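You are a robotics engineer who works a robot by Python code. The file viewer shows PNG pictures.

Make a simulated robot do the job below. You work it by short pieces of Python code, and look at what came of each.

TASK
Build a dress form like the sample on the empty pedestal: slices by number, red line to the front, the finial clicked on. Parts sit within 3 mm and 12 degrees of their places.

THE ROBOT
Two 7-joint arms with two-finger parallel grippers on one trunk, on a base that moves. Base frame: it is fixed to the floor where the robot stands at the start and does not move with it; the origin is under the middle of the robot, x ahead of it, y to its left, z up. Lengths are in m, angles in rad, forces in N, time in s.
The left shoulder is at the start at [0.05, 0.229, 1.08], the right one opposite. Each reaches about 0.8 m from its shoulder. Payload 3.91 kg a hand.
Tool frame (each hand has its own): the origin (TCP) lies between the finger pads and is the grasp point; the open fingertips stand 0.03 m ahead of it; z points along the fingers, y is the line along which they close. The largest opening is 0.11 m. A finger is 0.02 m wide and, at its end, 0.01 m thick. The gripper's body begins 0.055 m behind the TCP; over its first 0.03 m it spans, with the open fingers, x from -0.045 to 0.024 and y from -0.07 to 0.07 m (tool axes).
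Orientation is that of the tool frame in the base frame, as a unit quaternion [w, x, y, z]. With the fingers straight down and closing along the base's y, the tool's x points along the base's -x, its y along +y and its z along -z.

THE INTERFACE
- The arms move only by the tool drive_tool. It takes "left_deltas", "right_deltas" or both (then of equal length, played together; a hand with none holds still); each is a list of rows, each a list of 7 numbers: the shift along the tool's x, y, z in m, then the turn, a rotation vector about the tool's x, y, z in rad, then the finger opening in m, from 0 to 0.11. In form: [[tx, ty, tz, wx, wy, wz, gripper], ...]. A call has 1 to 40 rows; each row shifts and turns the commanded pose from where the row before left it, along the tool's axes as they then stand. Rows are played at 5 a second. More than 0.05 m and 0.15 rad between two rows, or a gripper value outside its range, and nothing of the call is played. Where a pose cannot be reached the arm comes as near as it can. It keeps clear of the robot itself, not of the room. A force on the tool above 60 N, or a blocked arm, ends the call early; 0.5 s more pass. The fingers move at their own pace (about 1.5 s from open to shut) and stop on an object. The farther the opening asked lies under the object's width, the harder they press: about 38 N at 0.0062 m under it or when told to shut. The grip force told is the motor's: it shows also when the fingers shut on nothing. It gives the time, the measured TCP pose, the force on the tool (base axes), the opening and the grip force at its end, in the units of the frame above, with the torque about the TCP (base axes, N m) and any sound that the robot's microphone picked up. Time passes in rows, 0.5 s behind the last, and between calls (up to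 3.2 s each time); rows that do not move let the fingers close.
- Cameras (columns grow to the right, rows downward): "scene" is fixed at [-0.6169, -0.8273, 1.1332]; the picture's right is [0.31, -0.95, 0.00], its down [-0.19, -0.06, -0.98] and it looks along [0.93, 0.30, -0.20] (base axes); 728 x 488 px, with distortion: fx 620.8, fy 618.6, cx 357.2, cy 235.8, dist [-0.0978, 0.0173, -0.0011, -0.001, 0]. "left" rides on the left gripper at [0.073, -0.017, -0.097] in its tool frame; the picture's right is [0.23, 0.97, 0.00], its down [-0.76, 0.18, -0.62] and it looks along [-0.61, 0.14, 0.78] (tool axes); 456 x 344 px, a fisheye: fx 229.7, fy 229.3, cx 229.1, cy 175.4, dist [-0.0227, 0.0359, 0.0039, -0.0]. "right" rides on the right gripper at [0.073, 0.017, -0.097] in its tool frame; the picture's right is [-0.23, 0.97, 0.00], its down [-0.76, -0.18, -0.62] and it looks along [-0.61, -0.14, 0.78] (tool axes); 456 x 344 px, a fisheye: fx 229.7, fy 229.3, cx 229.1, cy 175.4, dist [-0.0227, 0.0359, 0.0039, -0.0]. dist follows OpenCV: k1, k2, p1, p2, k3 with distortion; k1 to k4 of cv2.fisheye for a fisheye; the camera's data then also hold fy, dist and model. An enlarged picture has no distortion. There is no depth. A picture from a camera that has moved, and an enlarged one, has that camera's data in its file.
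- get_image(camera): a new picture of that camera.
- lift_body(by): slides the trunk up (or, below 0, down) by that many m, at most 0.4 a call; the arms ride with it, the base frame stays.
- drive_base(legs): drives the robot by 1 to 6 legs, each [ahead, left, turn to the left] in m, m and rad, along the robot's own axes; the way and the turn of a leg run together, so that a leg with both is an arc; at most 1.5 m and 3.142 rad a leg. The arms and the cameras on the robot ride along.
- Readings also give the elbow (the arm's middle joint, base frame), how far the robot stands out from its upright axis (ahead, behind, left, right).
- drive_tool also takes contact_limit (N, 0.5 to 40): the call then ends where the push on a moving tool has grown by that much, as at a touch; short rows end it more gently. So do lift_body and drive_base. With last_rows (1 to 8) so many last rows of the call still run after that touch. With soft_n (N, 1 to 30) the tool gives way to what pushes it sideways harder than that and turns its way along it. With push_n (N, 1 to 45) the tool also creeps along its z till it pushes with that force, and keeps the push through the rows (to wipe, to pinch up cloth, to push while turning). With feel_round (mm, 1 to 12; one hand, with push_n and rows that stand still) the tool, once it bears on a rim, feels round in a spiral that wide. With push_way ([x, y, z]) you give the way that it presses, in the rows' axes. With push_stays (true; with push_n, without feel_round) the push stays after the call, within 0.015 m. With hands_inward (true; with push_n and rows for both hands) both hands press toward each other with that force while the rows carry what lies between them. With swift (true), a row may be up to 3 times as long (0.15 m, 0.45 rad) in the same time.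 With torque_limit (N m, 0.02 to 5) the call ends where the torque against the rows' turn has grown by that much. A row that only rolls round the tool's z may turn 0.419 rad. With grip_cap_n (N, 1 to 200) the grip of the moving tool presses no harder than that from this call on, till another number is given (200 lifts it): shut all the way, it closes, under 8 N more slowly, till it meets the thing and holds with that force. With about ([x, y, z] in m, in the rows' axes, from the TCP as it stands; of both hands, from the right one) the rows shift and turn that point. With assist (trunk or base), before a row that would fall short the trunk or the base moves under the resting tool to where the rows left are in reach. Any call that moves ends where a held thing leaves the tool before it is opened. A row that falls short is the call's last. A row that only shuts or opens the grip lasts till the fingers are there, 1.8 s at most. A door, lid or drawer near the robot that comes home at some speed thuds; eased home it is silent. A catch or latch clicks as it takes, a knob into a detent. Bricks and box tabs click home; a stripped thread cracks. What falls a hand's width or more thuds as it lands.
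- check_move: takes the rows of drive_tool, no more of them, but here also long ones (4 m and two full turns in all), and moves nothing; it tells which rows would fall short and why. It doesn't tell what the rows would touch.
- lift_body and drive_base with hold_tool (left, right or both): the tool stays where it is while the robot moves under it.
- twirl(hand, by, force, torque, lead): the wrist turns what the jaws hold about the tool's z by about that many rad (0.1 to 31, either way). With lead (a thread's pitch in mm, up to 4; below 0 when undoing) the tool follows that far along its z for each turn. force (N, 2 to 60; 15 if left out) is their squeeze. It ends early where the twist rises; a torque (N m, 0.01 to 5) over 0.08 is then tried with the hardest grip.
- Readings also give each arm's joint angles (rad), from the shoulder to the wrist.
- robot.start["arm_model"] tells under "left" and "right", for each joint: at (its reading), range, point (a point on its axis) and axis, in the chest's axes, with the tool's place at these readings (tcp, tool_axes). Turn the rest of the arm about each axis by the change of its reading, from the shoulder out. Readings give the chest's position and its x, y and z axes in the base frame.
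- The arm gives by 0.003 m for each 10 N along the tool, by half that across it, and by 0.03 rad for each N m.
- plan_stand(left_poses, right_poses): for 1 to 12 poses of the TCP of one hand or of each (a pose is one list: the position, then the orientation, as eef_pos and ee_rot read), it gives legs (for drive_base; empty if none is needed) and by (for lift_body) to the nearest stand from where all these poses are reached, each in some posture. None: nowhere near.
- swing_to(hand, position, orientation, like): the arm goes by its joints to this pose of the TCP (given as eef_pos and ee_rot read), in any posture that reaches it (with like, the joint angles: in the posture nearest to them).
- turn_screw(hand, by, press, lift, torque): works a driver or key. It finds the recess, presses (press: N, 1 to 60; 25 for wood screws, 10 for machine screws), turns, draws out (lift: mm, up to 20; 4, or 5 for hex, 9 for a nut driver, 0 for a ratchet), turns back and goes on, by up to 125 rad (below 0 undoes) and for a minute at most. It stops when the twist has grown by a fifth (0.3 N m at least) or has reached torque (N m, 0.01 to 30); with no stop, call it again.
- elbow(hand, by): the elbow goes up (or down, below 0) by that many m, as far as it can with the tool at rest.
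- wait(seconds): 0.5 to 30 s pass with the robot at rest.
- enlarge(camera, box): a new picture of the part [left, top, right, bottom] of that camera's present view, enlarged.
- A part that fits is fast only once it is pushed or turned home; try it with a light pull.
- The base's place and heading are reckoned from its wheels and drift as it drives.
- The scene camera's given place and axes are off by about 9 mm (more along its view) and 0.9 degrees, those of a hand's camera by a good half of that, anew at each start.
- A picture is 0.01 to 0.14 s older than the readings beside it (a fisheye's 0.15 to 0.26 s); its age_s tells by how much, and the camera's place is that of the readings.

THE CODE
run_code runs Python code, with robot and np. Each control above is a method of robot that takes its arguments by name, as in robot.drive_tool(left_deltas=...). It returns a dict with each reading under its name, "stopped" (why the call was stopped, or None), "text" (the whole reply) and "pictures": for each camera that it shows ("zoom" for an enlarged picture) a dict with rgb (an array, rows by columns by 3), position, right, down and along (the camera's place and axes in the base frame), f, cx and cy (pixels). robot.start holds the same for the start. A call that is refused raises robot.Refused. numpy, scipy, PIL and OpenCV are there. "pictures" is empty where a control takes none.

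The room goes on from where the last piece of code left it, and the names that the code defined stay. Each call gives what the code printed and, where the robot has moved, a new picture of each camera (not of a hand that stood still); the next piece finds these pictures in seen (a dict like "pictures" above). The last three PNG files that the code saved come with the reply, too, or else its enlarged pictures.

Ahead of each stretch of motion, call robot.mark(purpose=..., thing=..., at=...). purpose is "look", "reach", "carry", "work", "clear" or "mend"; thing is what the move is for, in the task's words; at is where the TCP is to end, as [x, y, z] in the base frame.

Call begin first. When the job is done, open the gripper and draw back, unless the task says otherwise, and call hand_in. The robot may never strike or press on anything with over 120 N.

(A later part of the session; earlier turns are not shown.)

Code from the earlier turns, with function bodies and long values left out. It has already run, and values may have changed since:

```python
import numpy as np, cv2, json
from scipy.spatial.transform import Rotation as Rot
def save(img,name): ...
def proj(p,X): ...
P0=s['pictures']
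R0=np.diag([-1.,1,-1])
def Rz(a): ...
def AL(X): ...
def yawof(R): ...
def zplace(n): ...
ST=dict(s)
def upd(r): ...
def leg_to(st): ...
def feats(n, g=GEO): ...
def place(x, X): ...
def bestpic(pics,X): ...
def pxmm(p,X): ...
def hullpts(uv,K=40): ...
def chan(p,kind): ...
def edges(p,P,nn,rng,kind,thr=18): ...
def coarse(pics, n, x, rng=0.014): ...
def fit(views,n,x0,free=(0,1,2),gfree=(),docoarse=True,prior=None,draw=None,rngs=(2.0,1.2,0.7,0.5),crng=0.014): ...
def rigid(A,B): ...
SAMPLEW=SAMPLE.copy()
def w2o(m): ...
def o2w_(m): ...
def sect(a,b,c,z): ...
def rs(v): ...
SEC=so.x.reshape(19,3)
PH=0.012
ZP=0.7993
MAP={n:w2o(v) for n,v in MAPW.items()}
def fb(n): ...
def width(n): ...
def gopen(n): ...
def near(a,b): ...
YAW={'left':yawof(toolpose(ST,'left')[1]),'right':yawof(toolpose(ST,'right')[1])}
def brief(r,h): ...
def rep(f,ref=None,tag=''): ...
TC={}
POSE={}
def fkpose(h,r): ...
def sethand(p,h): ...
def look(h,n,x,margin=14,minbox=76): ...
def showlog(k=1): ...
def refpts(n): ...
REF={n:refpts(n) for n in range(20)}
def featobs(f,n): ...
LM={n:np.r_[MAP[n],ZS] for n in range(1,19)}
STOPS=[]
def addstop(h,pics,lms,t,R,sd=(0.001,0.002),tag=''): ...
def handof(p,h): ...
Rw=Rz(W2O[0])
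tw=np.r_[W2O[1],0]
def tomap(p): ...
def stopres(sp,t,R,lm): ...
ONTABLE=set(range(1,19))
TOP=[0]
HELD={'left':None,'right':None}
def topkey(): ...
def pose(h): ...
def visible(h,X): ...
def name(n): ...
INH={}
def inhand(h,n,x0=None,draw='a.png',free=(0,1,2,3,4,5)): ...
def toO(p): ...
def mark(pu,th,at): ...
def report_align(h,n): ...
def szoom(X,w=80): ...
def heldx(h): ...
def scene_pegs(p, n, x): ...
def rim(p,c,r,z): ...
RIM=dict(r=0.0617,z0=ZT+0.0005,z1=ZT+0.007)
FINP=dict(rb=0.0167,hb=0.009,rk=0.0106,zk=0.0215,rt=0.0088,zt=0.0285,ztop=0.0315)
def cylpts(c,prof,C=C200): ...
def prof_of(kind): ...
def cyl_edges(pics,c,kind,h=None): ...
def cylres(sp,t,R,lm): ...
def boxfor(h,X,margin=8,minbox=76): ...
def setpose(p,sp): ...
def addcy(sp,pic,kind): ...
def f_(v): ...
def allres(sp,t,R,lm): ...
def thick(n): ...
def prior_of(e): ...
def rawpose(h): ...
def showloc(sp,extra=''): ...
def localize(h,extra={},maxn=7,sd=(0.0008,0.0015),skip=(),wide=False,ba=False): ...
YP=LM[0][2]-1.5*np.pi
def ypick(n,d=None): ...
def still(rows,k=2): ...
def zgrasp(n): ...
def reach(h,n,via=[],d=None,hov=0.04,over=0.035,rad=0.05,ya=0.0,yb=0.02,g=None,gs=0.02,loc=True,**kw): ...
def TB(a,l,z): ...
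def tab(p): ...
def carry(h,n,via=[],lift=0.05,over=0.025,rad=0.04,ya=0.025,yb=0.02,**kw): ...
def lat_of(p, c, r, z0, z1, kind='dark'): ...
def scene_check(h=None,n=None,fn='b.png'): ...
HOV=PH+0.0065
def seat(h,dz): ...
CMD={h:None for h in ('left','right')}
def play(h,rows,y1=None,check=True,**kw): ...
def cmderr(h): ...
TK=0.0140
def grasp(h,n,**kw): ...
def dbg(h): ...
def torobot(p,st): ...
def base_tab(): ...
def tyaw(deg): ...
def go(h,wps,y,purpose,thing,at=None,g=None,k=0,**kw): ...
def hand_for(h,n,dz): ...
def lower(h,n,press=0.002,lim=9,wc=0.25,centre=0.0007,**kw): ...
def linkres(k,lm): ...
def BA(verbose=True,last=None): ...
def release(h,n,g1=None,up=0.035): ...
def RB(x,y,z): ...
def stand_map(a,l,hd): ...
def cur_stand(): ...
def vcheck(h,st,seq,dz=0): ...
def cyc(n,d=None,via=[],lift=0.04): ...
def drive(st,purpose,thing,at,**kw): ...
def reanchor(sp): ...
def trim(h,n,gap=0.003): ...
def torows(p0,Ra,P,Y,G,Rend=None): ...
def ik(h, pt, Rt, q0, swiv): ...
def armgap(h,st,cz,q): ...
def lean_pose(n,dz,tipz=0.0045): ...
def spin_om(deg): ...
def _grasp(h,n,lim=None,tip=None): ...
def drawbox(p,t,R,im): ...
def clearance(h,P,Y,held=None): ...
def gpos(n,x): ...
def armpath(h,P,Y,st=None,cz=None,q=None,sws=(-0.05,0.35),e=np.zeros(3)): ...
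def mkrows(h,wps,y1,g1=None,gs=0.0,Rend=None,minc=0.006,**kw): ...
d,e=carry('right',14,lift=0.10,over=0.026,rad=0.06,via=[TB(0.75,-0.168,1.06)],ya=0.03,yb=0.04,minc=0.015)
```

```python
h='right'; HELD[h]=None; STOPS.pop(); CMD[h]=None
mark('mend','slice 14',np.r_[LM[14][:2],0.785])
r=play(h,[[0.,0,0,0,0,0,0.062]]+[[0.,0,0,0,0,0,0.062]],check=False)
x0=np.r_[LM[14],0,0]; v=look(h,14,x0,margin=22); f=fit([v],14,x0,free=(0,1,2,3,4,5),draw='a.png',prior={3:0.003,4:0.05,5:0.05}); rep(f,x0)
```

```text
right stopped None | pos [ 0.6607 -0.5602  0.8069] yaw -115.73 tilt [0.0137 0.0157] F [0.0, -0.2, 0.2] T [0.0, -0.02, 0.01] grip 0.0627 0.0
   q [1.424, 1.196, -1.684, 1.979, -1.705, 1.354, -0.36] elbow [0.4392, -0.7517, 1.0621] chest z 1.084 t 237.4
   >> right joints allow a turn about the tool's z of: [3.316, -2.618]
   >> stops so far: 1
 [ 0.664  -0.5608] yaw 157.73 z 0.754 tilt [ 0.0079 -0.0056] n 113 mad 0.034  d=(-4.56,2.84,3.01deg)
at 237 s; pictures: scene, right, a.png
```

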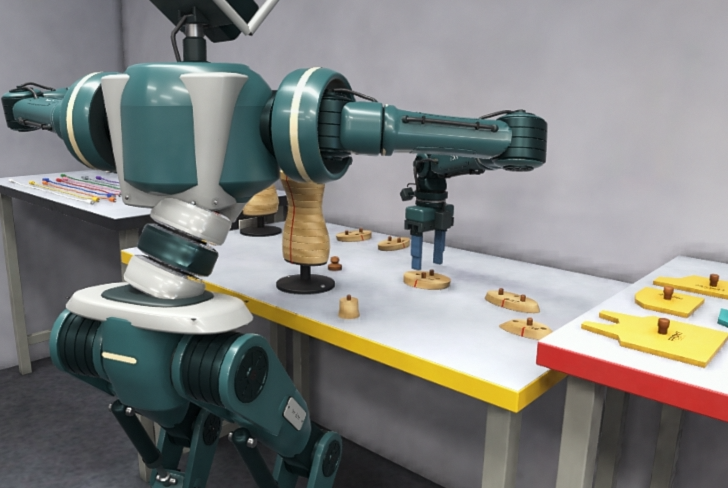

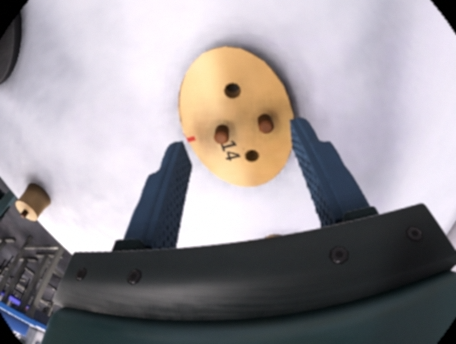

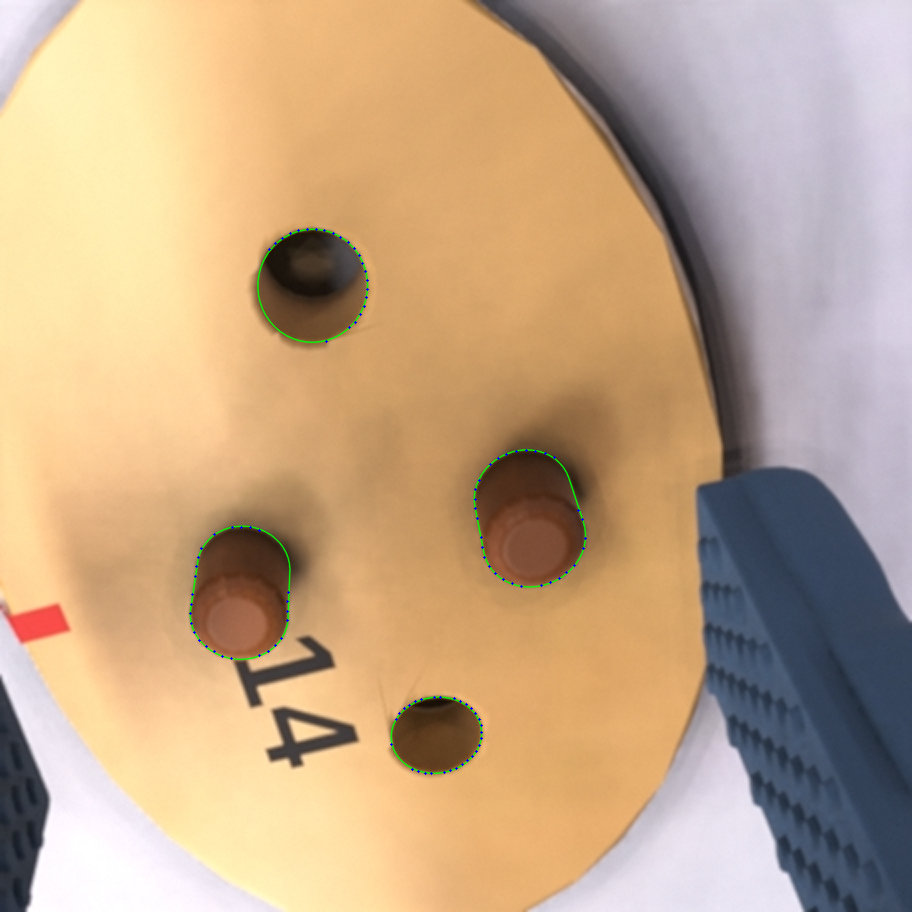

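```python
def heldpts(h):
    n=HELD[h]; ts,Rs=INH[h]
    if n<19: S=np.vstack([sect(*SEC[n],0),sect(*SEC[n-1],-TK)])
    elif n==19: S=np.vstack([sect(0.017,0.017,0,0),sect(0.02,0.02,0,-0.03)])
    else: S=np.vstack([sect(0.017,0.017,0,0),sect(0.017,0.017,0,0.009)])
    return S@Rs.T+ts
def visible(h,X):
    t,R=pose(h); c=TC[h][0]; Xt=(X-t)@R; cam=sethand(P0[h],h); uv=proj(cam,X)
    ok=(uv[:,0]>5)&(uv[:,0]<451)&(uv[:,1]>4)&(uv[:,1]<300)&(np.hypot(uv[:,0]-229,uv[:,1]-175)<235)
    def at(z,Xt=Xt): return c+(Xt-c)*((z-c[2])/(Xt[:,2]-c[2]))[:,None]
    q=at(-0.055); ok&=~((q[:,0]<0.026)&(np.abs(q[:,1])<0.075))
    w=ST[h+'_grip_width']/2
    for z in np.arange(-0.055,0.031,0.004):
        q=at(z); ok&=~((np.abs(q[:,0])<0.012)&(np.abs(q[:,1])>w-0.001)&(np.abs(q[:,1])<w+(0.012 if z>0 else 0.019))&(Xt[:,2]>z))
    if HELD[h]:
        H=cv2.convexHull((at(0.03,heldpts(h))[:,:2]*1e3).astype(np.float32)); q=at(0.03)[:,:2]*1e3
        ok&=np.array([cv2.pointPolygonTest(H,(float(a),float(b)),True)<-2 for a,b in q])
    cw=cam['position']; m=LM[0]
    for k in range(min(TOP[0],18)+1):
        z=ZP+k*TK; q=cw+(X-cw)*((z-cw[2])/(X[:,2]-cw[2]))[:,None]; d=(q[:,:2]-m[:2])@Rz(m[2])[:2,:2]
        ok&=~((((d[:,0]-SEC[k,2])/(SEC[k,1]+0.002))**2+(d[:,1]/(SEC[k,0]+0.002))**2<1)&(X[:,2]<z-0.002)&(z<cw[2]))
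    return ok
import types
_src_clear=clearance
def clearance(h,P,Y,held=None):
    a,b=_src_clear(h,P,Y,None)
    if held:
        t0,Ra=pose(h); Pp=np.vstack([t0,P]); Yp=np.r_[near(yawof(Ra),Y[0]),Y]; u=np.linspace(0,len(Pp)-1,6*len(Pp)); S=heldpts(h)[::2]; zt=LM[topkey()][3]
        St=np.vstack([sect(*SEC[k],ZP+k*TK) for k in range(min(TOP[0],18)+1)]+([sect(0.02,0.02,0,z) for z in (1.06,1.08)] if TOP[0]==19 else []))@Rz(LM[0][2]).T+np.r_[LM[0][:2],0]
        for ui in u:
            p=np.array([np.interp(ui,np.arange(len(Pp)),Pp[:,k]) for k in range(3)]); X=S@(Rz(np.interp(ui,np.arange(len(Pp)),Yp))@R0).T+p
            dc=np.linalg.norm(X[:,:2].mean(0)-LM[0][:2])
            if dc>0.25 or dc<0.012: continue
            g=np.linalg.norm(X[:,None]-St[None,::2],axis=2).min()
            if dc<0.095: g=min(g,X[:,2].min()-zt-PH)
            a=min(a,g)
    return a,b
def inhand(h,n,x0=None,draw='a.png',free=(0,1,2,3,4,5)):
    t,R=pose(h)
    if x0 is None: x0=heldx(h)
    x0=np.r_[x0,np.zeros(6-len(x0))]; v=look(h,n,x0); f=fit([v],n,x0,free=free,draw=draw,docoarse=False,rngs=(3.5,2.5,1.5,1.0,0.7),prior={3:0.003,4:0.03,5:0.03}); x=f['x']
    Rw_=Rz(x[2])@Rot.from_rotvec([x[4],x[5],0]).as_matrix(); INH[h]=(R.T@(x[[0,1,3]]-t),R.T@Rw_)
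    M=INH[h][1]@R0; ang=np.degrees(np.arctan2(M[1,0],M[0,0])); up_=INH[h][1][:,2]
    print('  in hand',n,np.round(INH[h][0]*1e3,2),'turn',round(ang,2),'tilt deg',np.round(np.degrees(up_[:2]),2),'n',f['n'],'mad',round(f['mad'],3)); return f
PEGTIP=0.0016
def peg_grasp(h,n,x,y,wexp,purpose='reach'):
    zg=x[3]+PEGTIP+0.03; CMD[h]=pose(h); H=pose(h)[0][2]-zg
    rows,P,Y=mkrows(h,[np.r_[x[:2],zg+min(0.016,H*0.7)],np.r_[x[:2],zg]],y,rad=0.006,v=0.012,yb=0.008)
    mark(purpose,name(n),np.r_[x[:2],zg]); r=play(h,still(rows,1)+[[0.,0,0,0,0,0,0.0]]*2,y)
    if r['stopped']: raise RuntimeError('stopped')
    HELD[h]=n; ONTABLE.discard(n); inhand(h,n,x[:4]); print('  width',r[h+'_grip_width'],'expected',wexp)
x14=f['x'][:4].copy(); x14[3]=0.7538
peg_grasp('right',14,x14,near(x14[2]-1.5*np.pi,YAW['right']),0.04,purpose='mend')
```

```text
gaps: stack 152 sample 497 mm; arm [0.148 0.557]
right stopped None | pos [ 0.6668 -0.5616  0.7843] yaw -112.43 tilt [-0.005  -0.0033] F [-0.3, 0.6, 0.6] T [0.04, -0.02, -0.01] grip 0.0383 37.7
   q [1.384, 1.166, -1.705, 1.95, -1.763, 1.314, -0.4] elbow [0.4457, -0.7459, 1.0521] chest z 1.084 t 239.9
   >> right joints allow a turn about the tool's z of: [3.316, -2.618]
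   >> stops so far: 1
  in hand 14 [-0.3  -0.13 31.21] turn 89.85 tilt deg [0.34 0.51] n 108 mad 0.058
  width 0.0383 expected 0.04
at 240 s; pictures: scene, right, a.png
```

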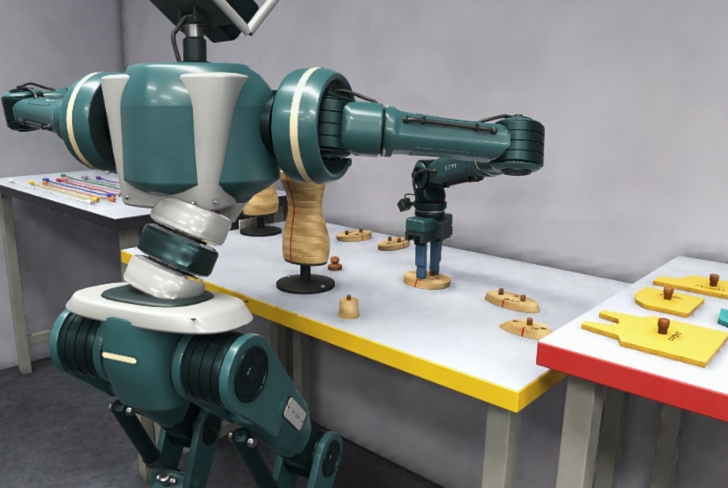

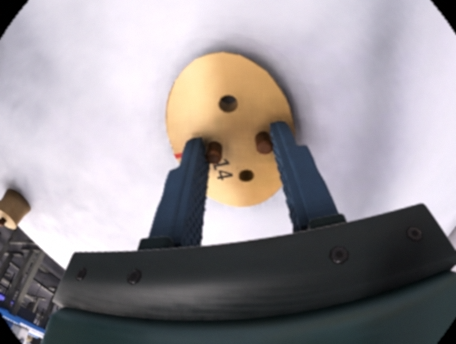

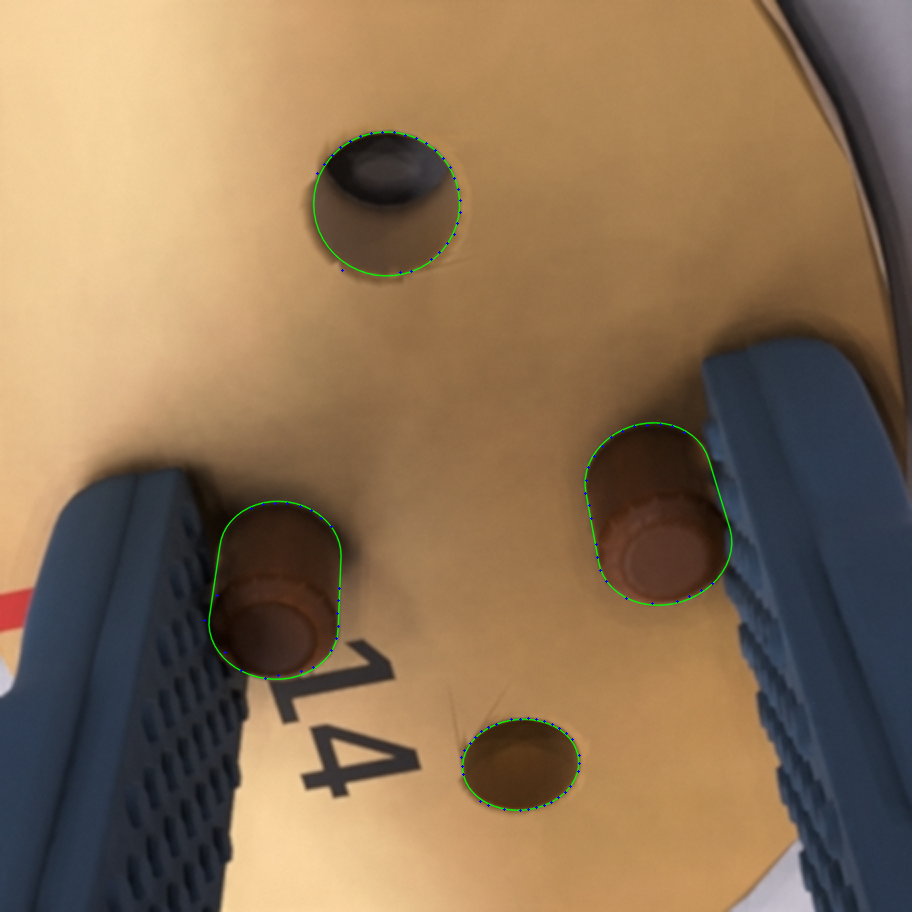

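```python
def carry(h,n,via=[],lift=0.05,over=0.025,rad=0.04,ya=0.025,yb=0.02,yt=None,**kw):
    t,R=pose(h); pt,y,e=hand_for(h,n,HOV)
    if yt is not None: y=near(y,yt)
    wps=([t+[0,0,lift]] if lift else [])+[np.array(v) for v in via]+[pt+[0,0,over],pt]
    rows,P,Y=mkrows(h,wps,y,Rend=e,rad=rad,ya=ya,yb=yb,**kw); print('rows',len(rows))
    mark('carry',name(n),pt-[0,0,HOV]); r=play(h,still(rows),y)
    if r['stopped']: raise RuntimeError('stopped')
    localize(h); inhand(h,n); return report_align(h,n)
d,e=carry('right',14,lift=0.10,over=0.026,rad=0.06,via=[TB(0.75,-0.168,1.075)],ya=0.03,yb=0.04,minc=0.012); cmderr('right')
```

```text
gaps: stack 27 sample 416 mm; arm [0.14  0.498]
rows 15
right stopped None | pos [ 0.5539 -0.3243  1.0442] yaw -113.99 tilt [-0.0094  0.0034] F [0.0, 0.1, -0.6] T [0.04, 0.02, 0.02] grip 0.0383 37.5
   q [1.977, 0.557, -1.396, 2.201, -1.07, 1.669, 0.513] elbow [0.5636, -0.6219, 1.1954] chest z 1.0832 t 243.5
   >> right joints allow a turn about the tool's z of: [3.142, -3.665]
   >> stops so far: 1
  loc r243.5 [ 0.5541 -0.3247  1.0443] yaw -114.01 lm [] 0 [('rim', 39), ('fin', 52)] rms 0.3 max 1.4 sd [0.48 0.45 0.43] | tcp [-0.3  1.3 -0.1] cam [-1.9  0.6  0.3] fk [-1.2  0.8 -0.8] rot [0.9 1.3 0.2]
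  in hand 14 [-0.15 -0.15 31.1 ] turn 89.78 tilt deg [0.12 0.48] n 122 mad 0.038
  ALIGN front,side,height mm [-0.75  0.3  17.96] rot deg [-0.14  0.12 -0.07]
  actual-cmd mm [ 1.6  1.  -1.6] mrad [-5.6 -5.3 -2.6]
at 244 s; pictures: scene, right, a.png
```

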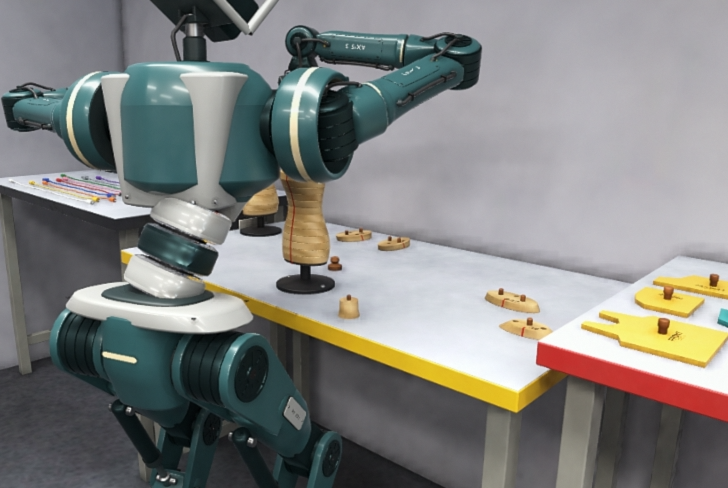

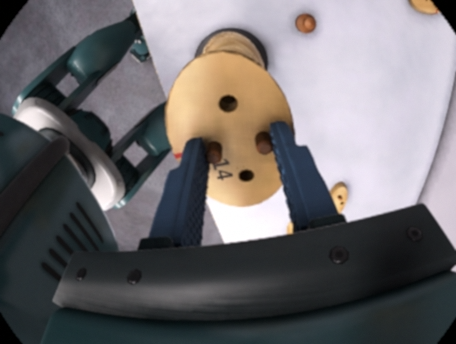

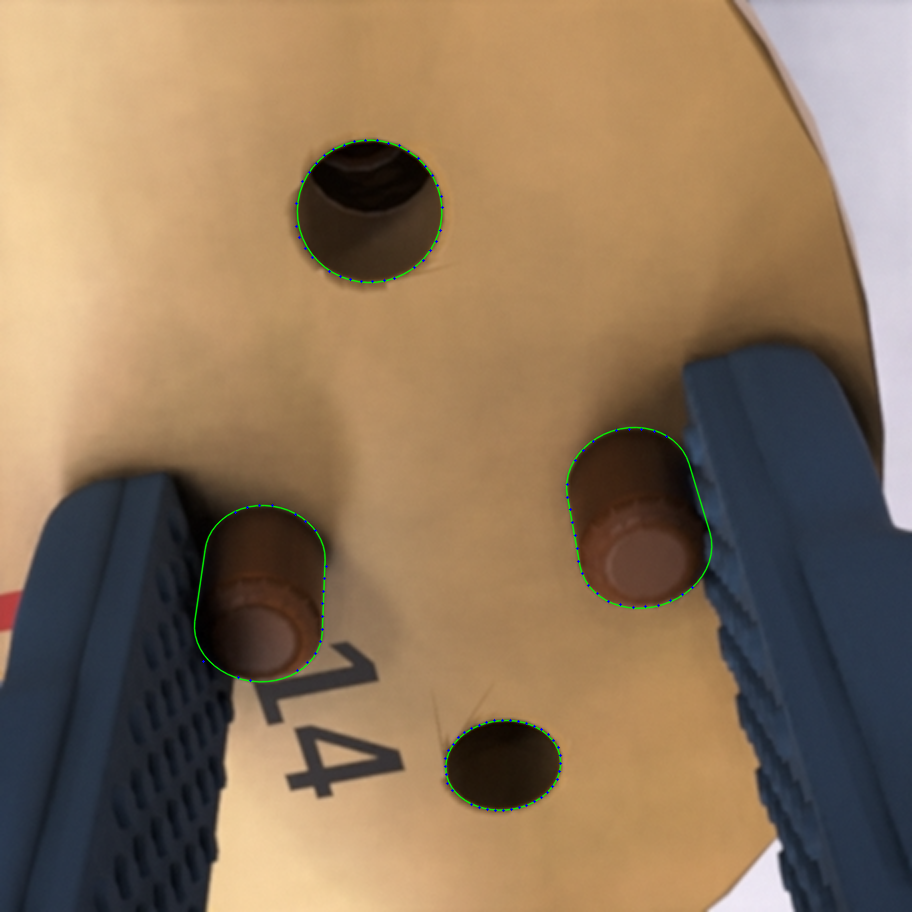

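```python
def peek(h,fn='b.png'):
    n=HELD[h]; x=heldx(h); FS=[place(x,X) for k,X in feats(n) if k=='h']; cam=sethand(P0[h],h)['position']
    X=min(FS,key=lambda X:np.linalg.norm(X.mean(0)-cam)); p=boxfor(h,X,minbox=50); uv=proj(p,X); c=uv.mean(0); k=5; w=80
    x0,y0=int(c[0]-w),int(c[1]-w); x0=max(x0,0); y0=max(y0,0)
    im=p['rgb'][y0:y0+2*w,x0:x0+2*w].astype(float); im=cv2.resize((255*(im/255)**0.55).astype(np.uint8),None,fx=k,fy=k,interpolation=cv2.INTER_CUBIC); im2=im.copy()
    m=np.r_[LM[topkey()],0,0]
    for kk,Xp in feats(TOP[0]):
        if kk=='p':
            for seg,col in ((Xp[48:96],(0,255,0)),(Xp[96:],(0,255,255))):
                u=(proj(p,place(m,seg))-[x0,y0]+0.5)*k-0.5; cv2.polylines(im2,[np.round(u).astype(np.int32)],True,col,1,cv2.LINE_AA)
    print('  px per mm',pxmm(p,X.mean(0))*k); save(np.hstack([im,im2]),fn)
peek('right')
for k in (17,16,18):
    x0=np.r_[LM[k],0,0]; print(k,visible('right',place(x0,REF[k])))
    f=fit([look('right',k,x0)],k,x0,docoarse=False,rngs=(3,2,1.2,0.9),draw='c.png' if k==17 else None)
    if f: rep(f,x0); print(len(featobs(f,k)))
```

```text
px per mm 69.96771501585974
17 [False False False False]
 [ 0.5774 -0.7479] yaw 148.26 z 0.7535 tilt [0. 0.] n 77 mad 0.118  d=(-0.21,-1.29,-0.45deg)
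2
16 [False False False False]
 [ 0.9639 -0.4025] yaw -109.09 z 0.7535 tilt [0. 0.] n 108 mad 0.06  d=(-0.03,-0.10,-0.00deg)
3
18 [False False False]
at 244 s; pictures: b.png, c.png
```

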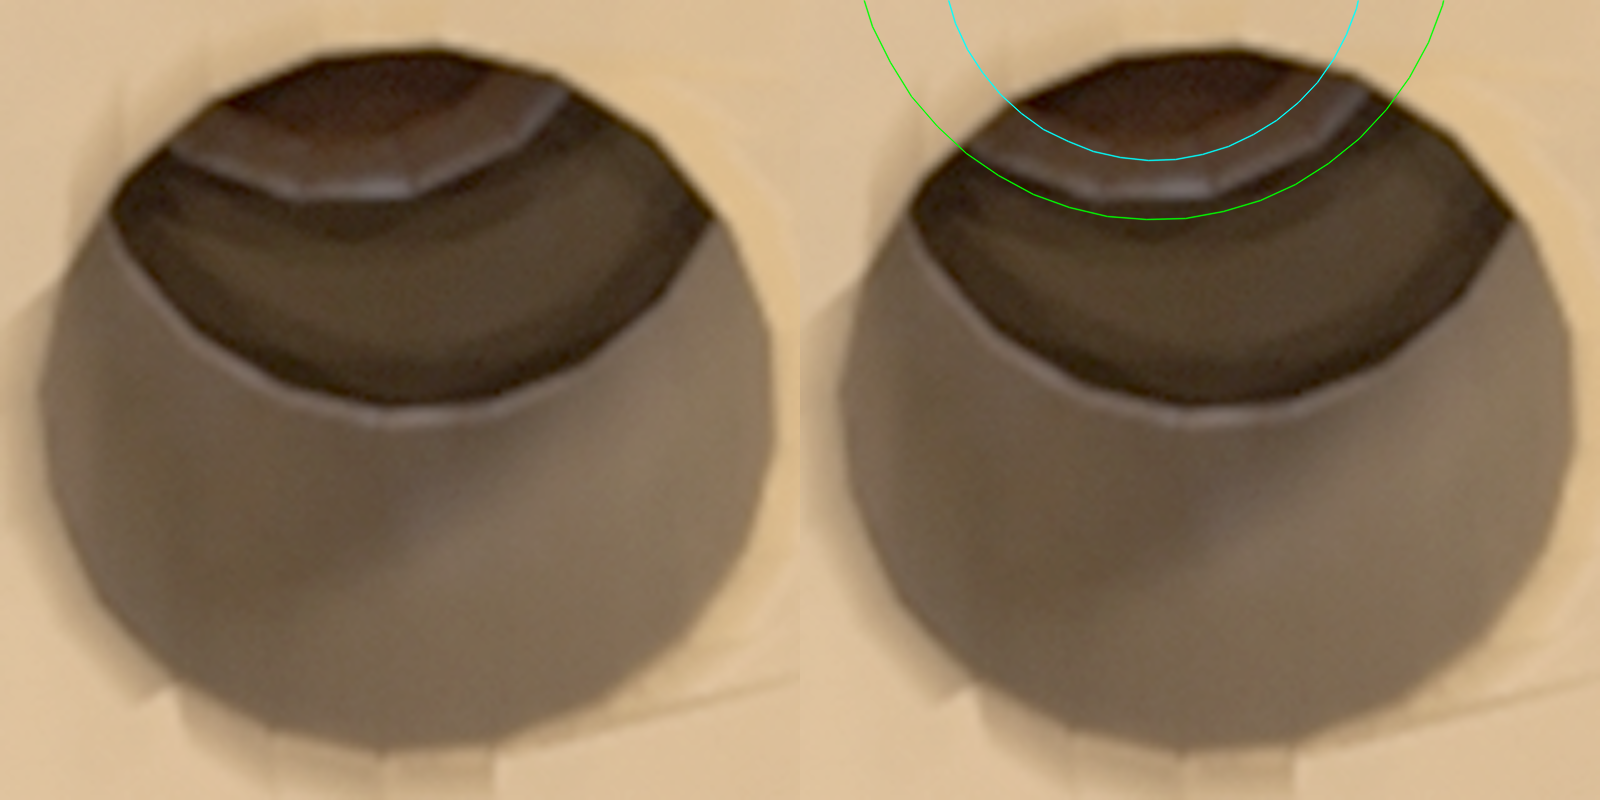

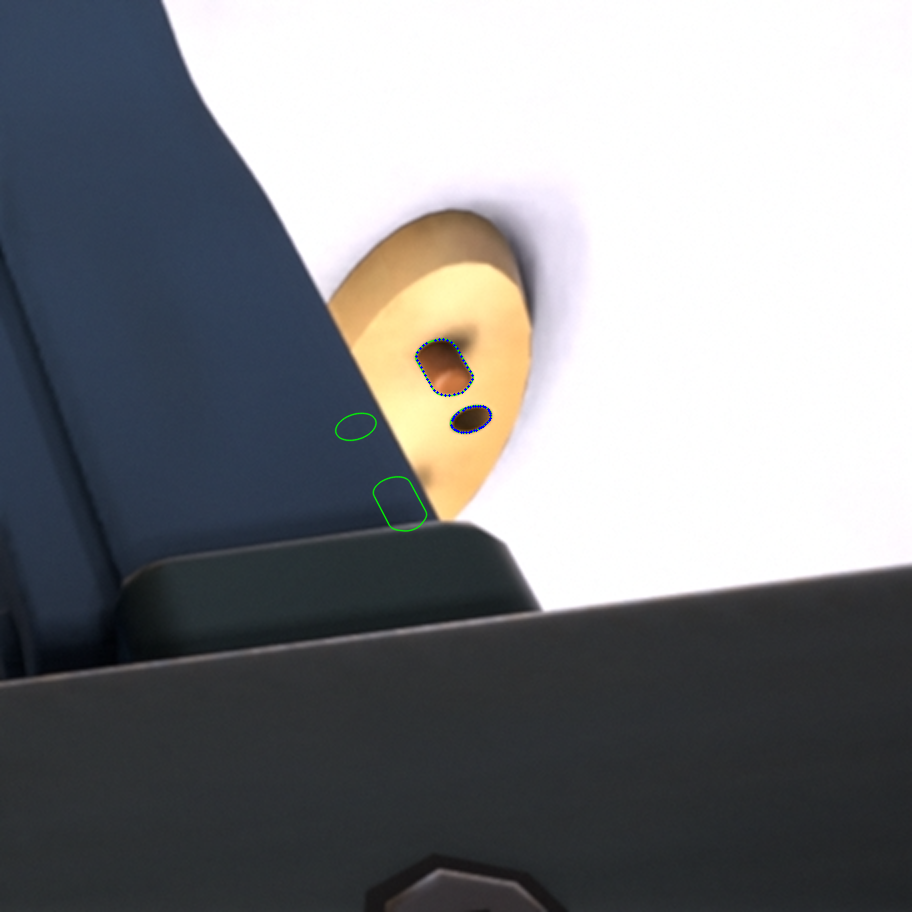

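```python
def visible(h,X):
    t,R=pose(h); c=TC[h][0]; Xt=(X-t)@R; cam=sethand(P0[h],h); uv=proj(cam,X)
    ok=(uv[:,0]>3)&(uv[:,0]<453)&(uv[:,1]>2)&(uv[:,1]<300)&(np.hypot(uv[:,0]-229,uv[:,1]-175)<262)
    def at(z,Xt=Xt): return c+(Xt-c)*((z-c[2])/(Xt[:,2]-c[2]))[:,None]
    q=at(-0.055); ok&=~((q[:,0]<0.025)&(np.abs(q[:,1])<0.075))
    w=ST[h+'_grip_width']/2
    for z in np.arange(-0.055,0.031,0.004):
        q=at(z); ok&=~((np.abs(q[:,0])<0.010)&(np.abs(q[:,1])>w)&(np.abs(q[:,1])<w+(0.010 if z>0 else 0.014))&(Xt[:,2]>z))
    if HELD[h]:
        H=cv2.convexHull((at(0.03,heldpts(h))[:,:2]*1e3).astype(np.float32)); q=at(0.03)[:,:2]*1e3
        ok&=np.array([cv2.pointPolygonTest(H,(float(a),float(b)),True)<-1 for a,b in q])
    cw=cam['position']; m=LM[0]
    for k in range(min(TOP[0],18)+1):
        z=ZP+k*TK; q=cw+(X-cw)*((z-cw[2])/(X[:,2]-cw[2]))[:,None]; d=(q[:,:2]-m[:2])@Rz(m[2])[:2,:2]
        ok&=~((((d[:,0]-SEC[k,2])/(SEC[k,1]+0.001))**2+(d[:,1]/(SEC[k,0]+0.001))**2<1)&(X[:,2]<z-0.002)&(z<cw[2]))
    return ok
STOPS.pop(); POSE.pop('right'); localize('right'); inhand('right',14); report_align('right',14)
CMD['right']=(CMD['right'][0]*[1,1,0]+[0,0,pose('right')[0][2]],CMD['right'][1])
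d,e=lower('right',14,wc=0.35,centre=0.0005,lim=8)
if -0.0012<d[2]<0.0007: release('right',14,g1=0.058,up=0.028); cmderr('right')
```

```text
loc r243.5 [ 0.554  -0.3252  1.044 ] yaw -114.0 lm [17] 2 [('rim', 40), ('fin', 49)] rms 0.34 max 1.8 sd [0.53 0.24 0.37] | tcp [-0.2  1.9  0.2] cam [-1.8  1.1  0.6] fk [-1.   1.3 -0.5] rot [-0.8  1.9 -0.1]
  in hand 14 [-0.08 -0.12 30.89] turn 89.78 tilt deg [0.07 0.49] n 122 mad 0.041
  ALIGN front,side,height mm [-0.88  0.71 17.86] rot deg [-0.3   0.11 -0.05]
right stopped None | pos [ 0.5531 -0.3249  1.0264] yaw -113.99 tilt [-0.0083  0.0018] F [0.2, -1.3, 2.3] T [-0.07, 0.0, -0.01] grip 0.0383 38.1
   q [1.948, 0.552, -1.424, 2.232, -1.115, 1.639, 0.532] elbow [0.5655, -0.6221, 1.1882] chest z 1.0833 t 245.7
   >> right joints allow a turn about the tool's z of: [3.142, -3.665]
   >> stops so far: 1
  loc r245.7 [ 0.5526 -0.3235  1.0262] yaw -113.98 lm [17] 2 [('rim', 57), ('fin', 52)] rms 0.27 max 1.3 sd [0.43 0.21 0.32] | tcp [ 0.4 -0.5  0.2] cam [-2.8  1.2  1.8] fk [-0.9  1.4 -0.5] rot [-0.8  1.1  0. ]
  in hand 14 [-0.1  -0.1  30.91] turn 89.79 tilt deg [0.39 0.42] n 125 mad 0.051
  ALIGN front,side,height mm [ 1.04 -0.11  0.03] rot deg [ 0.17  0.16 -0.05]
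right stopped None | pos [ 0.5537 -0.324   1.053 ] yaw -113.99 tilt [-0.0083  0.0018] F [0.4, 0.5, 0.0] T [-0.03, 0.03, -0.01] grip 0.0573 0.0
   q [2.012, 0.548, -1.395, 2.178, -1.038, 1.676, 0.504] elbow [0.5597, -0.6183, 1.203] chest z 1.0818 t 247.7
   >> right joints allow a turn about the tool's z of: [3.142, -3.665]
   >> stops so far: 1
  BA rms 0.31 slice top z 0.7535 plate z 0.7997
  loc r247.7 [ 0.5535 -0.323   1.0528] yaw -113.96 lm [114] 4 [('rim', 36), ('fin', 51)] rms 0.25 max 1.0 sd [0.1  0.12 0.24] | tcp [ 0.1 -0.1  0.2] cam [-1.6 -0.1  1. ] fk [-0.5 -1.5  0.3] rot [-1.   0.2  0. ]
  PLACED 14 front,side mm [-0.13 -0.7 ] yaw 0.21 z over plate 195.54 free fit z 195.38 expected 196.0 tilt [ 0.16 -0.28]
  actual-cmd mm [1.6 1.8 0.7] mrad [-6.6 -4.5  0. ]
at 248 s; pictures: scene, right, a.png
```

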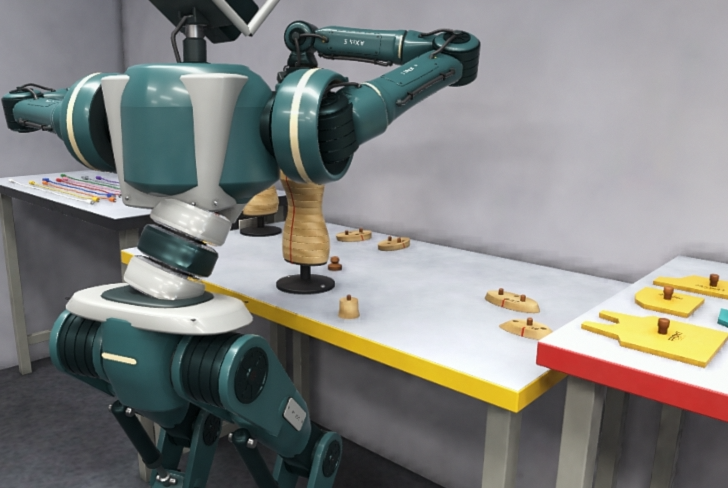

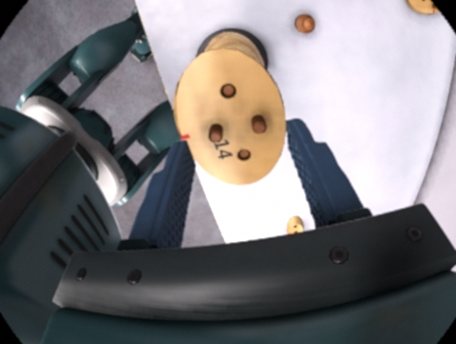

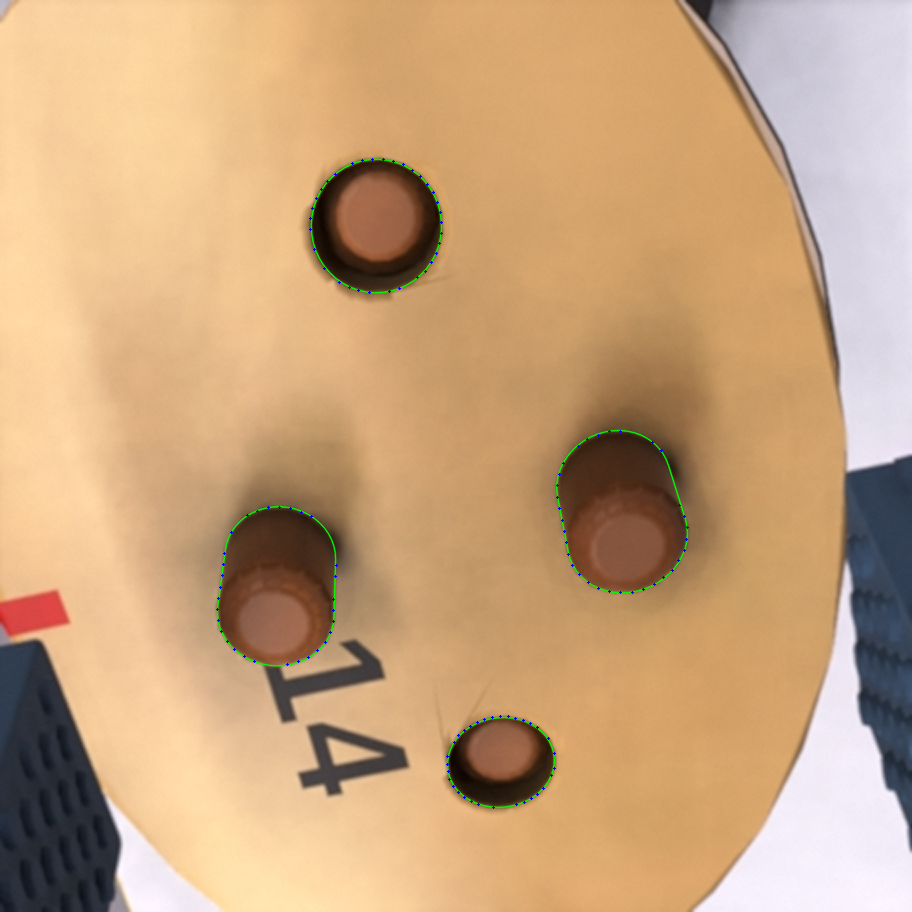

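```python
print({k:v for k,v in ST.items() if k not in('pictures','text')})
for k in (15,16,17,18,20,0,114): print(k,np.round(LM[k],4),tab(LM[k]),np.round(np.degrees(LM[k][2]),1))
print('YP',np.degrees(YP),'YAW',{h:np.degrees(YAW[h]) for h in YAW},'tyaw0',np.degrees(tyaw(0)),'HOV',HOV,'PEGTIP',PEGTIP, 'SEC',{k:np.round(SEC[k],4) for k in range(13,19)})
print(MAP[19], FINP, RIM)
for c in ('scene','left','right'):
    r=robot.get_image(camera=c); save(r['pictures'][c]['rgb'],c+'.png')
```

```text
{'stopped': None, 't': 247.7, 'left_eef_pos': [0.6837, 0.1254, 0.9581], 'left_ee_rot': [0.002, -0.111, 0.994, -0.001], 'left_ft_force': [0.0, 0.0, -0.9], 'left_wrist_torque': [-0.03, -0.01, -0.02], 'left_grip_width': 0.0954, 'left_finger_force': 0.0, 'left_joint angles': [1.812, 1.342, -1.628, 1.929, 1.684, -1.712, 0.85], 'left_elbow': [0.4321, 0.2832, 1.1023], 'right_eef_pos': [0.5537, -0.324, 1.053], 'right_ee_rot': [0.003, 0.839, 0.545, 0.003], 'right_ft_force': [0.4, 0.5, 0.0], 'right_wrist_torque': [-0.03, 0.03, -0.01], 'right_grip_width': 0.0573, 'right_finger_force': 0.0, 'right_joint angles': [2.012, 0.548, -1.395, 2.178, -1.038, 1.676, 0.504], 'right_elbow': [0.5597, -0.6183, 1.203], 'trunk travel left (down, up)': [-0.303, 0.2], 'robot x, y, heading': [0.2728, -0.2372, -0.036], 'stands out': [0.443, 0.295, 0.588, 0.435], 'chest position': [0.276, -0.2386, 1.0818], 'chest axes': [[0.9994, -0.0349, 0.0], [0.0349, 0.9994, 0.0], [0.0, 0.0, 1.0]], 'arm_model': {'left': {'at': [1.85598, 0.10961, -1.23883, 1.15576, 1.70152, -2.0101, 1.12486], 'range': [[-1.15192, 2.96706], [-0.40143, 2.56563], [-2.56563, 2.56563], [0.03491, 2.51327], [-2.86234, 2.86234], [-2.00713, 2.00713], [-3.00197, 3.00197]], 'point': [[0.05, 0.1646, 0.0], [0.05, 0.229, 0.0], [0.1387, 0.2392, 0.026], [0.3459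, 0.2441, 0.0935], [0.4008, 0.1754, 0.1367], [0.4807, 0.009, 0.2235], [0.4807, 0.009, 0.1685]], 'axis': [[0.0, -1.0, 0.0], [-0.2813, 0.0, 0.9596], [-0.9539, -0.1095, -0.2796], [0.3001, -0.3239, -0.8972], [-0.3916, 0.8159, -0.4255], [-0.9015, -0.4327, -0.0001], [-0.0002, 0.0002, 1.0]], 'slides': [False, False, False, False, False, False, False], 'tcp': [0.4808, 0.0089, 0.0335], 'tool_axes': [[-1.0, -0.0016, -0.0002], [-0.0016, 1.0, -0.0002], [0.0002, -0.0002, -1.0]]}, 'right': {'at': [-0.06493, 2.03453, 0.45117, 2.01987, -0.99013, 1.67499, -2.53753], 'range': [[-1.15192, 2.96706], [-0.40143, 2.56563], [-2.56563, 2.56563], [0.03491, 2.51327], [-2.86234, 2.86234], [-2.00713, 2.00713], [-3.00197, 3.00197]], 'point': [[0.05, -0.1646, 0.0], [0.05, -0.229, 0.0], [0.0527, -0.3122, 0.0415], [0.0775, -0.5024, 0.145], [0.1647, -0.4626, 0.1659], [0.3318, -0.3476, 0.1871], [0.3318, -0.3476, 0.1321]], 'axis': [[0.0, -1.0, 0.0], [-0.9979, 0.0, 0.065], [0.0291, -0.8944, 0.4464], [-0.3828, 0.4026, 0.8315], [0.8192, 0.564, 0.1041], [-0.5671, 0.8237, -0.0001], [0.0002, 0.0, -1.0]], 'slides': [False, False, False, False, False, False, False], 'tcp': [0.3318, -0.3476, -0.0029], 'tool_axes': [[-1.0, 0.0011, -0.0002], [0.0011, 1.0, 0.0], [0.0002, 0.0, -1.0]]}}, "left joints allow a turn about the tool's z of": [3.84, -2.094], 'left_mean force': [0.35, 0.37, -0.3], 'right_mean force': [-0.35, -0.25, -0.43], "right joints allow a turn about the tool's z of": [3.142, -3.665], 'stopped in row 2 (right hand)': "the force on the tool changed by as much as was asked; the commanded pose now lies on the row's line, as far along as the tool got", 'stopped in row 9 (right hand)': "the force on the tool changed by as much as was asked; the commanded pose now lies on the row's line, as far along as the tool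 got", 'stopped in row 10 (right hand)': "the force on the tool changed by as much as was asked; the commanded pose now lies on the row's line, as far along as the tool got", 'stopped in row 6 (left hand)': "the force on the tool changed by as much as was asked; the commanded pose now lies on the row's line, as far along as the tool got", 'stops so far': 1, 'stopped in leg 1': "the robot was blocked (the scanner: something stands in the base's way); the commanded pose is now the measured one", 'stopped in row 4 (right hand)': 'the held thing left the tool; the commanded pose is now the measured one'}
15 [ 1.0202 -0.2681 -2.1228  0.7535] [1.032 0.174] -121.6
16 [ 0.9639 -0.4024 -1.904   0.7535] [1.036 0.029] -109.1
17 [ 0.5776 -0.7467  2.5946  0.7535] [ 0.825 -0.444] 148.7
18 [ 0.4347 -0.79    2.7484  0.7535] [ 0.713 -0.542] 157.5
20 [ 0.696  -0.3352  0.      0.7397] [ 0.764 -0.02 ] 0.0
0 [ 0.5528 -0.3243  2.7248  0.7997] [ 0.629 -0.069] 156.1
114 [ 0.5532 -0.3237  2.7284  0.9952] [ 0.629 -0.068] 156.3
YP -113.84409779750717 YAW {'left': np.float64(12.743644807589298), 'right': np.float64(-113.98587649076075)} tyaw0 -24.26772377926357 HOV 0.0185 PEGTIP 0.0016 SEC {13: array([0.0525, 0.0421, 0.0049]), 14: array([0.0558, 0.0379, 0.0027]), 15: array([ 0.0597,  0.033 , -0.0001]), 16: array([ 0.0622,  0.0288, -0.0007]), 17: array([ 0.0569,  0.0256, -0.0011]), 18: array([0.0336, 0.0234, 0.0011])}
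[ 0.41408435 -0.4708235   2.72004097] {'rb': np.float64(0.016931655310442977), 'hb': np.float64(0.008765884798858505), 'rk': 0.0106, 'zk': 0.0215, 'rt': 0.0088, 'zt': 0.0285, 'ztop': 0.0315} {'r': np.float64(0.06181278039378405), 'z0': np.float64(0.7398507474073728), 'z1': np.float64(0.7461871081296672)}
at 248 s; pictures: scene.png, left.png, right.png
```

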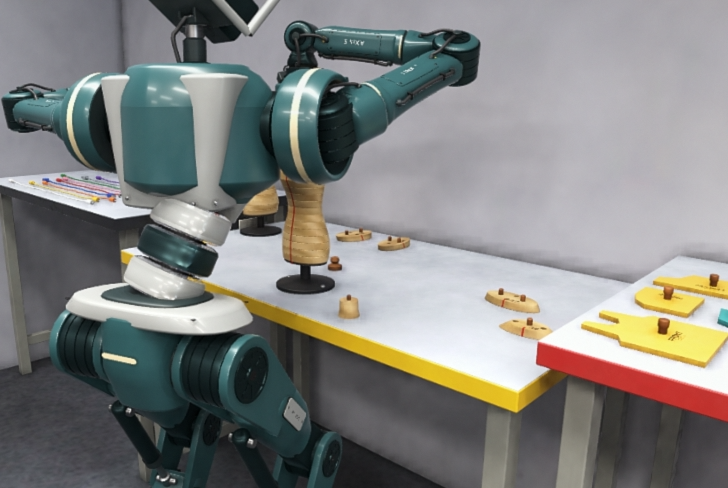

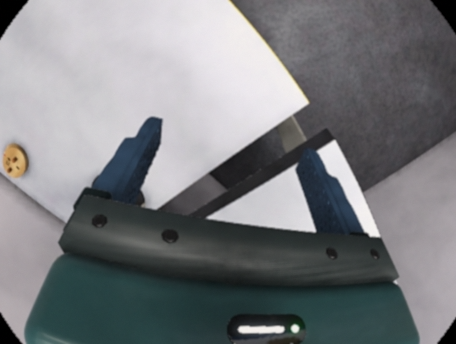

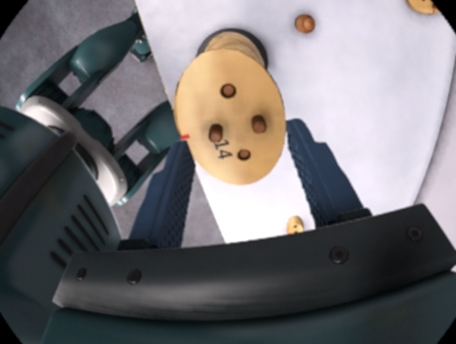

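```python
print(tab(pose('left')[0]),tab(pose('right')[0]),base_tab())
```

```text
[0.564 0.395] [ 0.629 -0.067] (array([ 0.338, -0.104]), np.float64(22.238606183851378))
at 248 s; pictures: none, as the robot has not moved
```

```python
L2=stand_map(0.339,-0.05,-22)
def pcyc(n,y,yt,via=[]):
    m=LM[n]; q=LM[0]; zg=m[3]+PEGTIP+0.03; zp=LM[114][3]+(n-14)*TK+PEGTIP+0.03
    return [([m[0],m[1],zg+0.04],y),([m[0],m[1],zg],y),([m[0],m[1],zg+0.06],y)]+via+[([q[0],q[1],zp+0.045],yt),([q[0],q[1],zp],yt),([q[0],q[1],zp+0.03],yt)]
y15=ypick(15)-np.pi/2; y16=ypick(16); y17=ypick(17)-np.pi/2; y18=ypick(18)-np.pi/2
print([round(np.degrees(a-tyaw(0)),1) for a in (y15,y16,y17,y18)])
# virtual check: the present hand pose relative to the robot is the start
class _T: pass
s15=pcyc(15,y15,YP-np.pi/2,[(TB(0.80,0.06,1.08),tyaw(-150))])
s16=pcyc(16,y16,YP,[(TB(0.80,0.0,1.09),tyaw(-70))])
print(vcheck('left',L2,s15+[(TB(0.80,0.0,1.06),tyaw(-120))]+s16))
s17=pcyc(17,y17,YP-np.pi/2,[(TB(0.70,-0.22,1.11),tyaw(-180))])
s18=pcyc(18,y18,YP-np.pi/2,[(TB(0.66,-0.25,1.12),tyaw(-180))])
print(vcheck('right',L2,[(TB(0.72,-0.49,0.93),tyaw(-186))]+s17+[(TB(0.66,-0.25,1.08),tyaw(-180))]+s18))
```

```text
[np.float64(-97.3), np.float64(5.2), np.float64(-187.0), np.float64(-178.2)]
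every row is in reach
every row is in reach
at 248 s; pictures: scene
```

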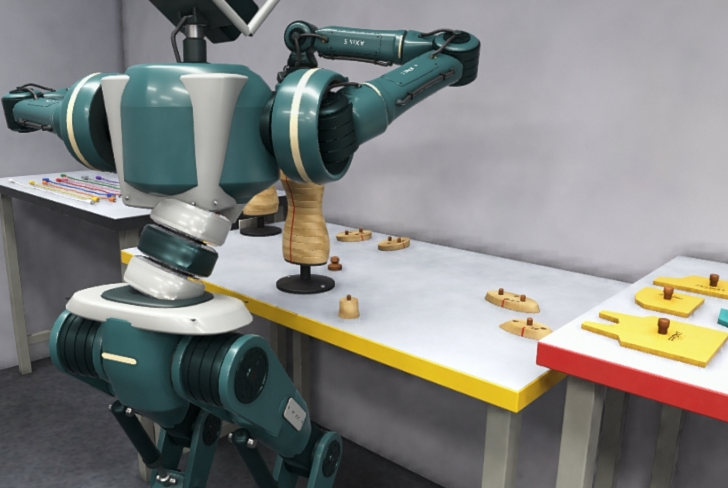

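```python
tgt=RB(0.50,-0.28,0.93); print(tab(tgt))
t,R=pose('right')
at17=np.r_[LM[17][:2],LM[17][3]+PEGTIP+0.03]
r=go('right',[TB(0.73,-0.115,1.062),tgt],tyaw(-143),'reach','slice 17',at=at17,g=0.082,rad=0.05,gs=0.06,ya=0.03)
```

```text
[ 0.906 -0.174]
  gaps: stack 17 sample 410 mm; arm [0.133 0.489]
rows 12
right stopped None | pos [ 0.7615 -0.5364  0.9297] yaw -167.26 tilt [ 0.0004 -0.004 ] F [0.2, 0.2, 0.7] T [0.01, 0.04, -0.01] grip 0.0817 0.1
   q [1.707, 0.909, -1.649, 1.618, -1.485, 1.599, 0.449] elbow [0.5161, -0.7082, 1.1086] chest z 1.0828 t 250.5
   >> right joints allow a turn about the tool's z of: [2.443, -3.316]
   >> stops so far: 1
at 251 s; pictures: scene, right
```

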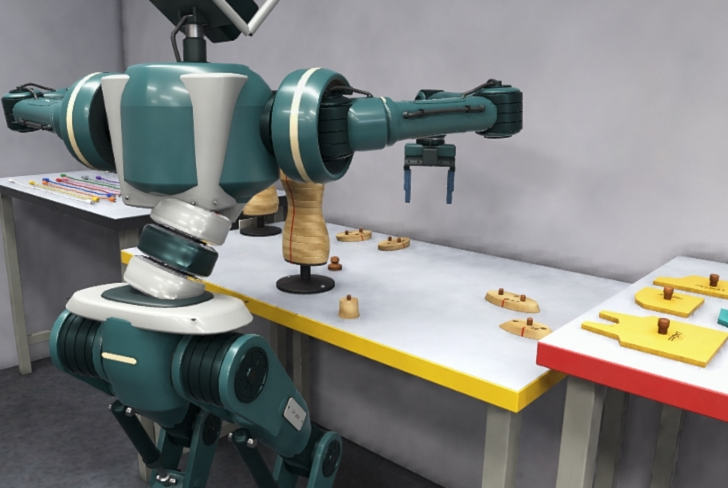

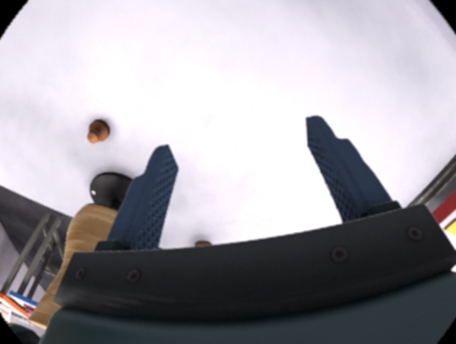

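```python
c0=cur_stand(); sam=Rw[:2,:2]@SAMPLEW+tw[:2]
for u in np.linspace(0,1,9):
    st=c0+(L2-c0)*u; o=[]
    for h in ('left','right'):
        g,Wp=armgap(h,st,ST['chest position'][2],np.array(ST[h+'_joint angles'])); o+=[g,tab(Wp[5]),round(np.linalg.norm(Wp[5][:2]-sam),3)]
    print(round(u,2),o)
```

```text
0.0 [array([0.251, 0.276]), array([0.56 , 0.394]), np.float64(0.334), array([0.14 , 0.499]), array([ 0.903, -0.177]), np.float64(0.594)]
0.12 [array([0.237, 0.231]), array([0.607, 0.377]), np.float64(0.289), array([0.156, 0.545]), array([ 0.893, -0.225]), np.float64(0.642)]
0.25 [array([0.222, 0.192]), array([0.652, 0.356]), np.float64(0.249), array([0.172, 0.591]), array([ 0.879, -0.271]), np.float64(0.688)]
0.38 [array([0.207, 0.161]), array([0.693, 0.33 ]), np.float64(0.218), array([0.187, 0.636]), array([ 0.859, -0.315]), np.float64(0.733)]
0.5 [array([0.192, 0.142]), array([0.732, 0.301]), np.float64(0.199), array([0.201, 0.68 ]), array([ 0.834, -0.358]), np.float64(0.777)]
0.62 [array([0.177, 0.139]), array([0.767, 0.268]), np.float64(0.196), array([0.216, 0.722]), array([ 0.805, -0.397]), np.float64(0.819)]
0.75 [array([0.162, 0.147]), array([0.797, 0.232]), np.float64(0.209), array([0.23 , 0.752]), array([ 0.772, -0.434]), np.float64(0.86)]
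0.88 [array([0.146, 0.148]), array([0.824, 0.193]), np.float64(0.235), array([0.244, 0.761]), array([ 0.734, -0.467]), np.float64(0.899)]
1.0 [array([0.131, 0.137]), array([0.846, 0.152]), np.float64(0.27), array([0.257, 0.769]), array([ 0.693, -0.497]), np.float64(0.936)]
at 251 s; pictures: none, as the robot has not moved
```

```python
at15=np.r_[LM[15][:2],LM[15][3]+PEGTIP+0.03]
L2c=stand_map(0.339,-0.05,-20.6)   # the wheels under-read turns by about 3.6 %
r=drive(L2c,'reach','slice 15',at15)
print(base_tab())
```

```text
leg [0.0022396988026558598, 0.05522383248478212, -0.7476747248734098]
None [0.3044, -0.1868, -0.762] t 253.1 ['stops so far: 1']
(array([ 0.346, -0.045]), np.float64(-19.358129742646387))
at 253 s; pictures: scene, right, left
```

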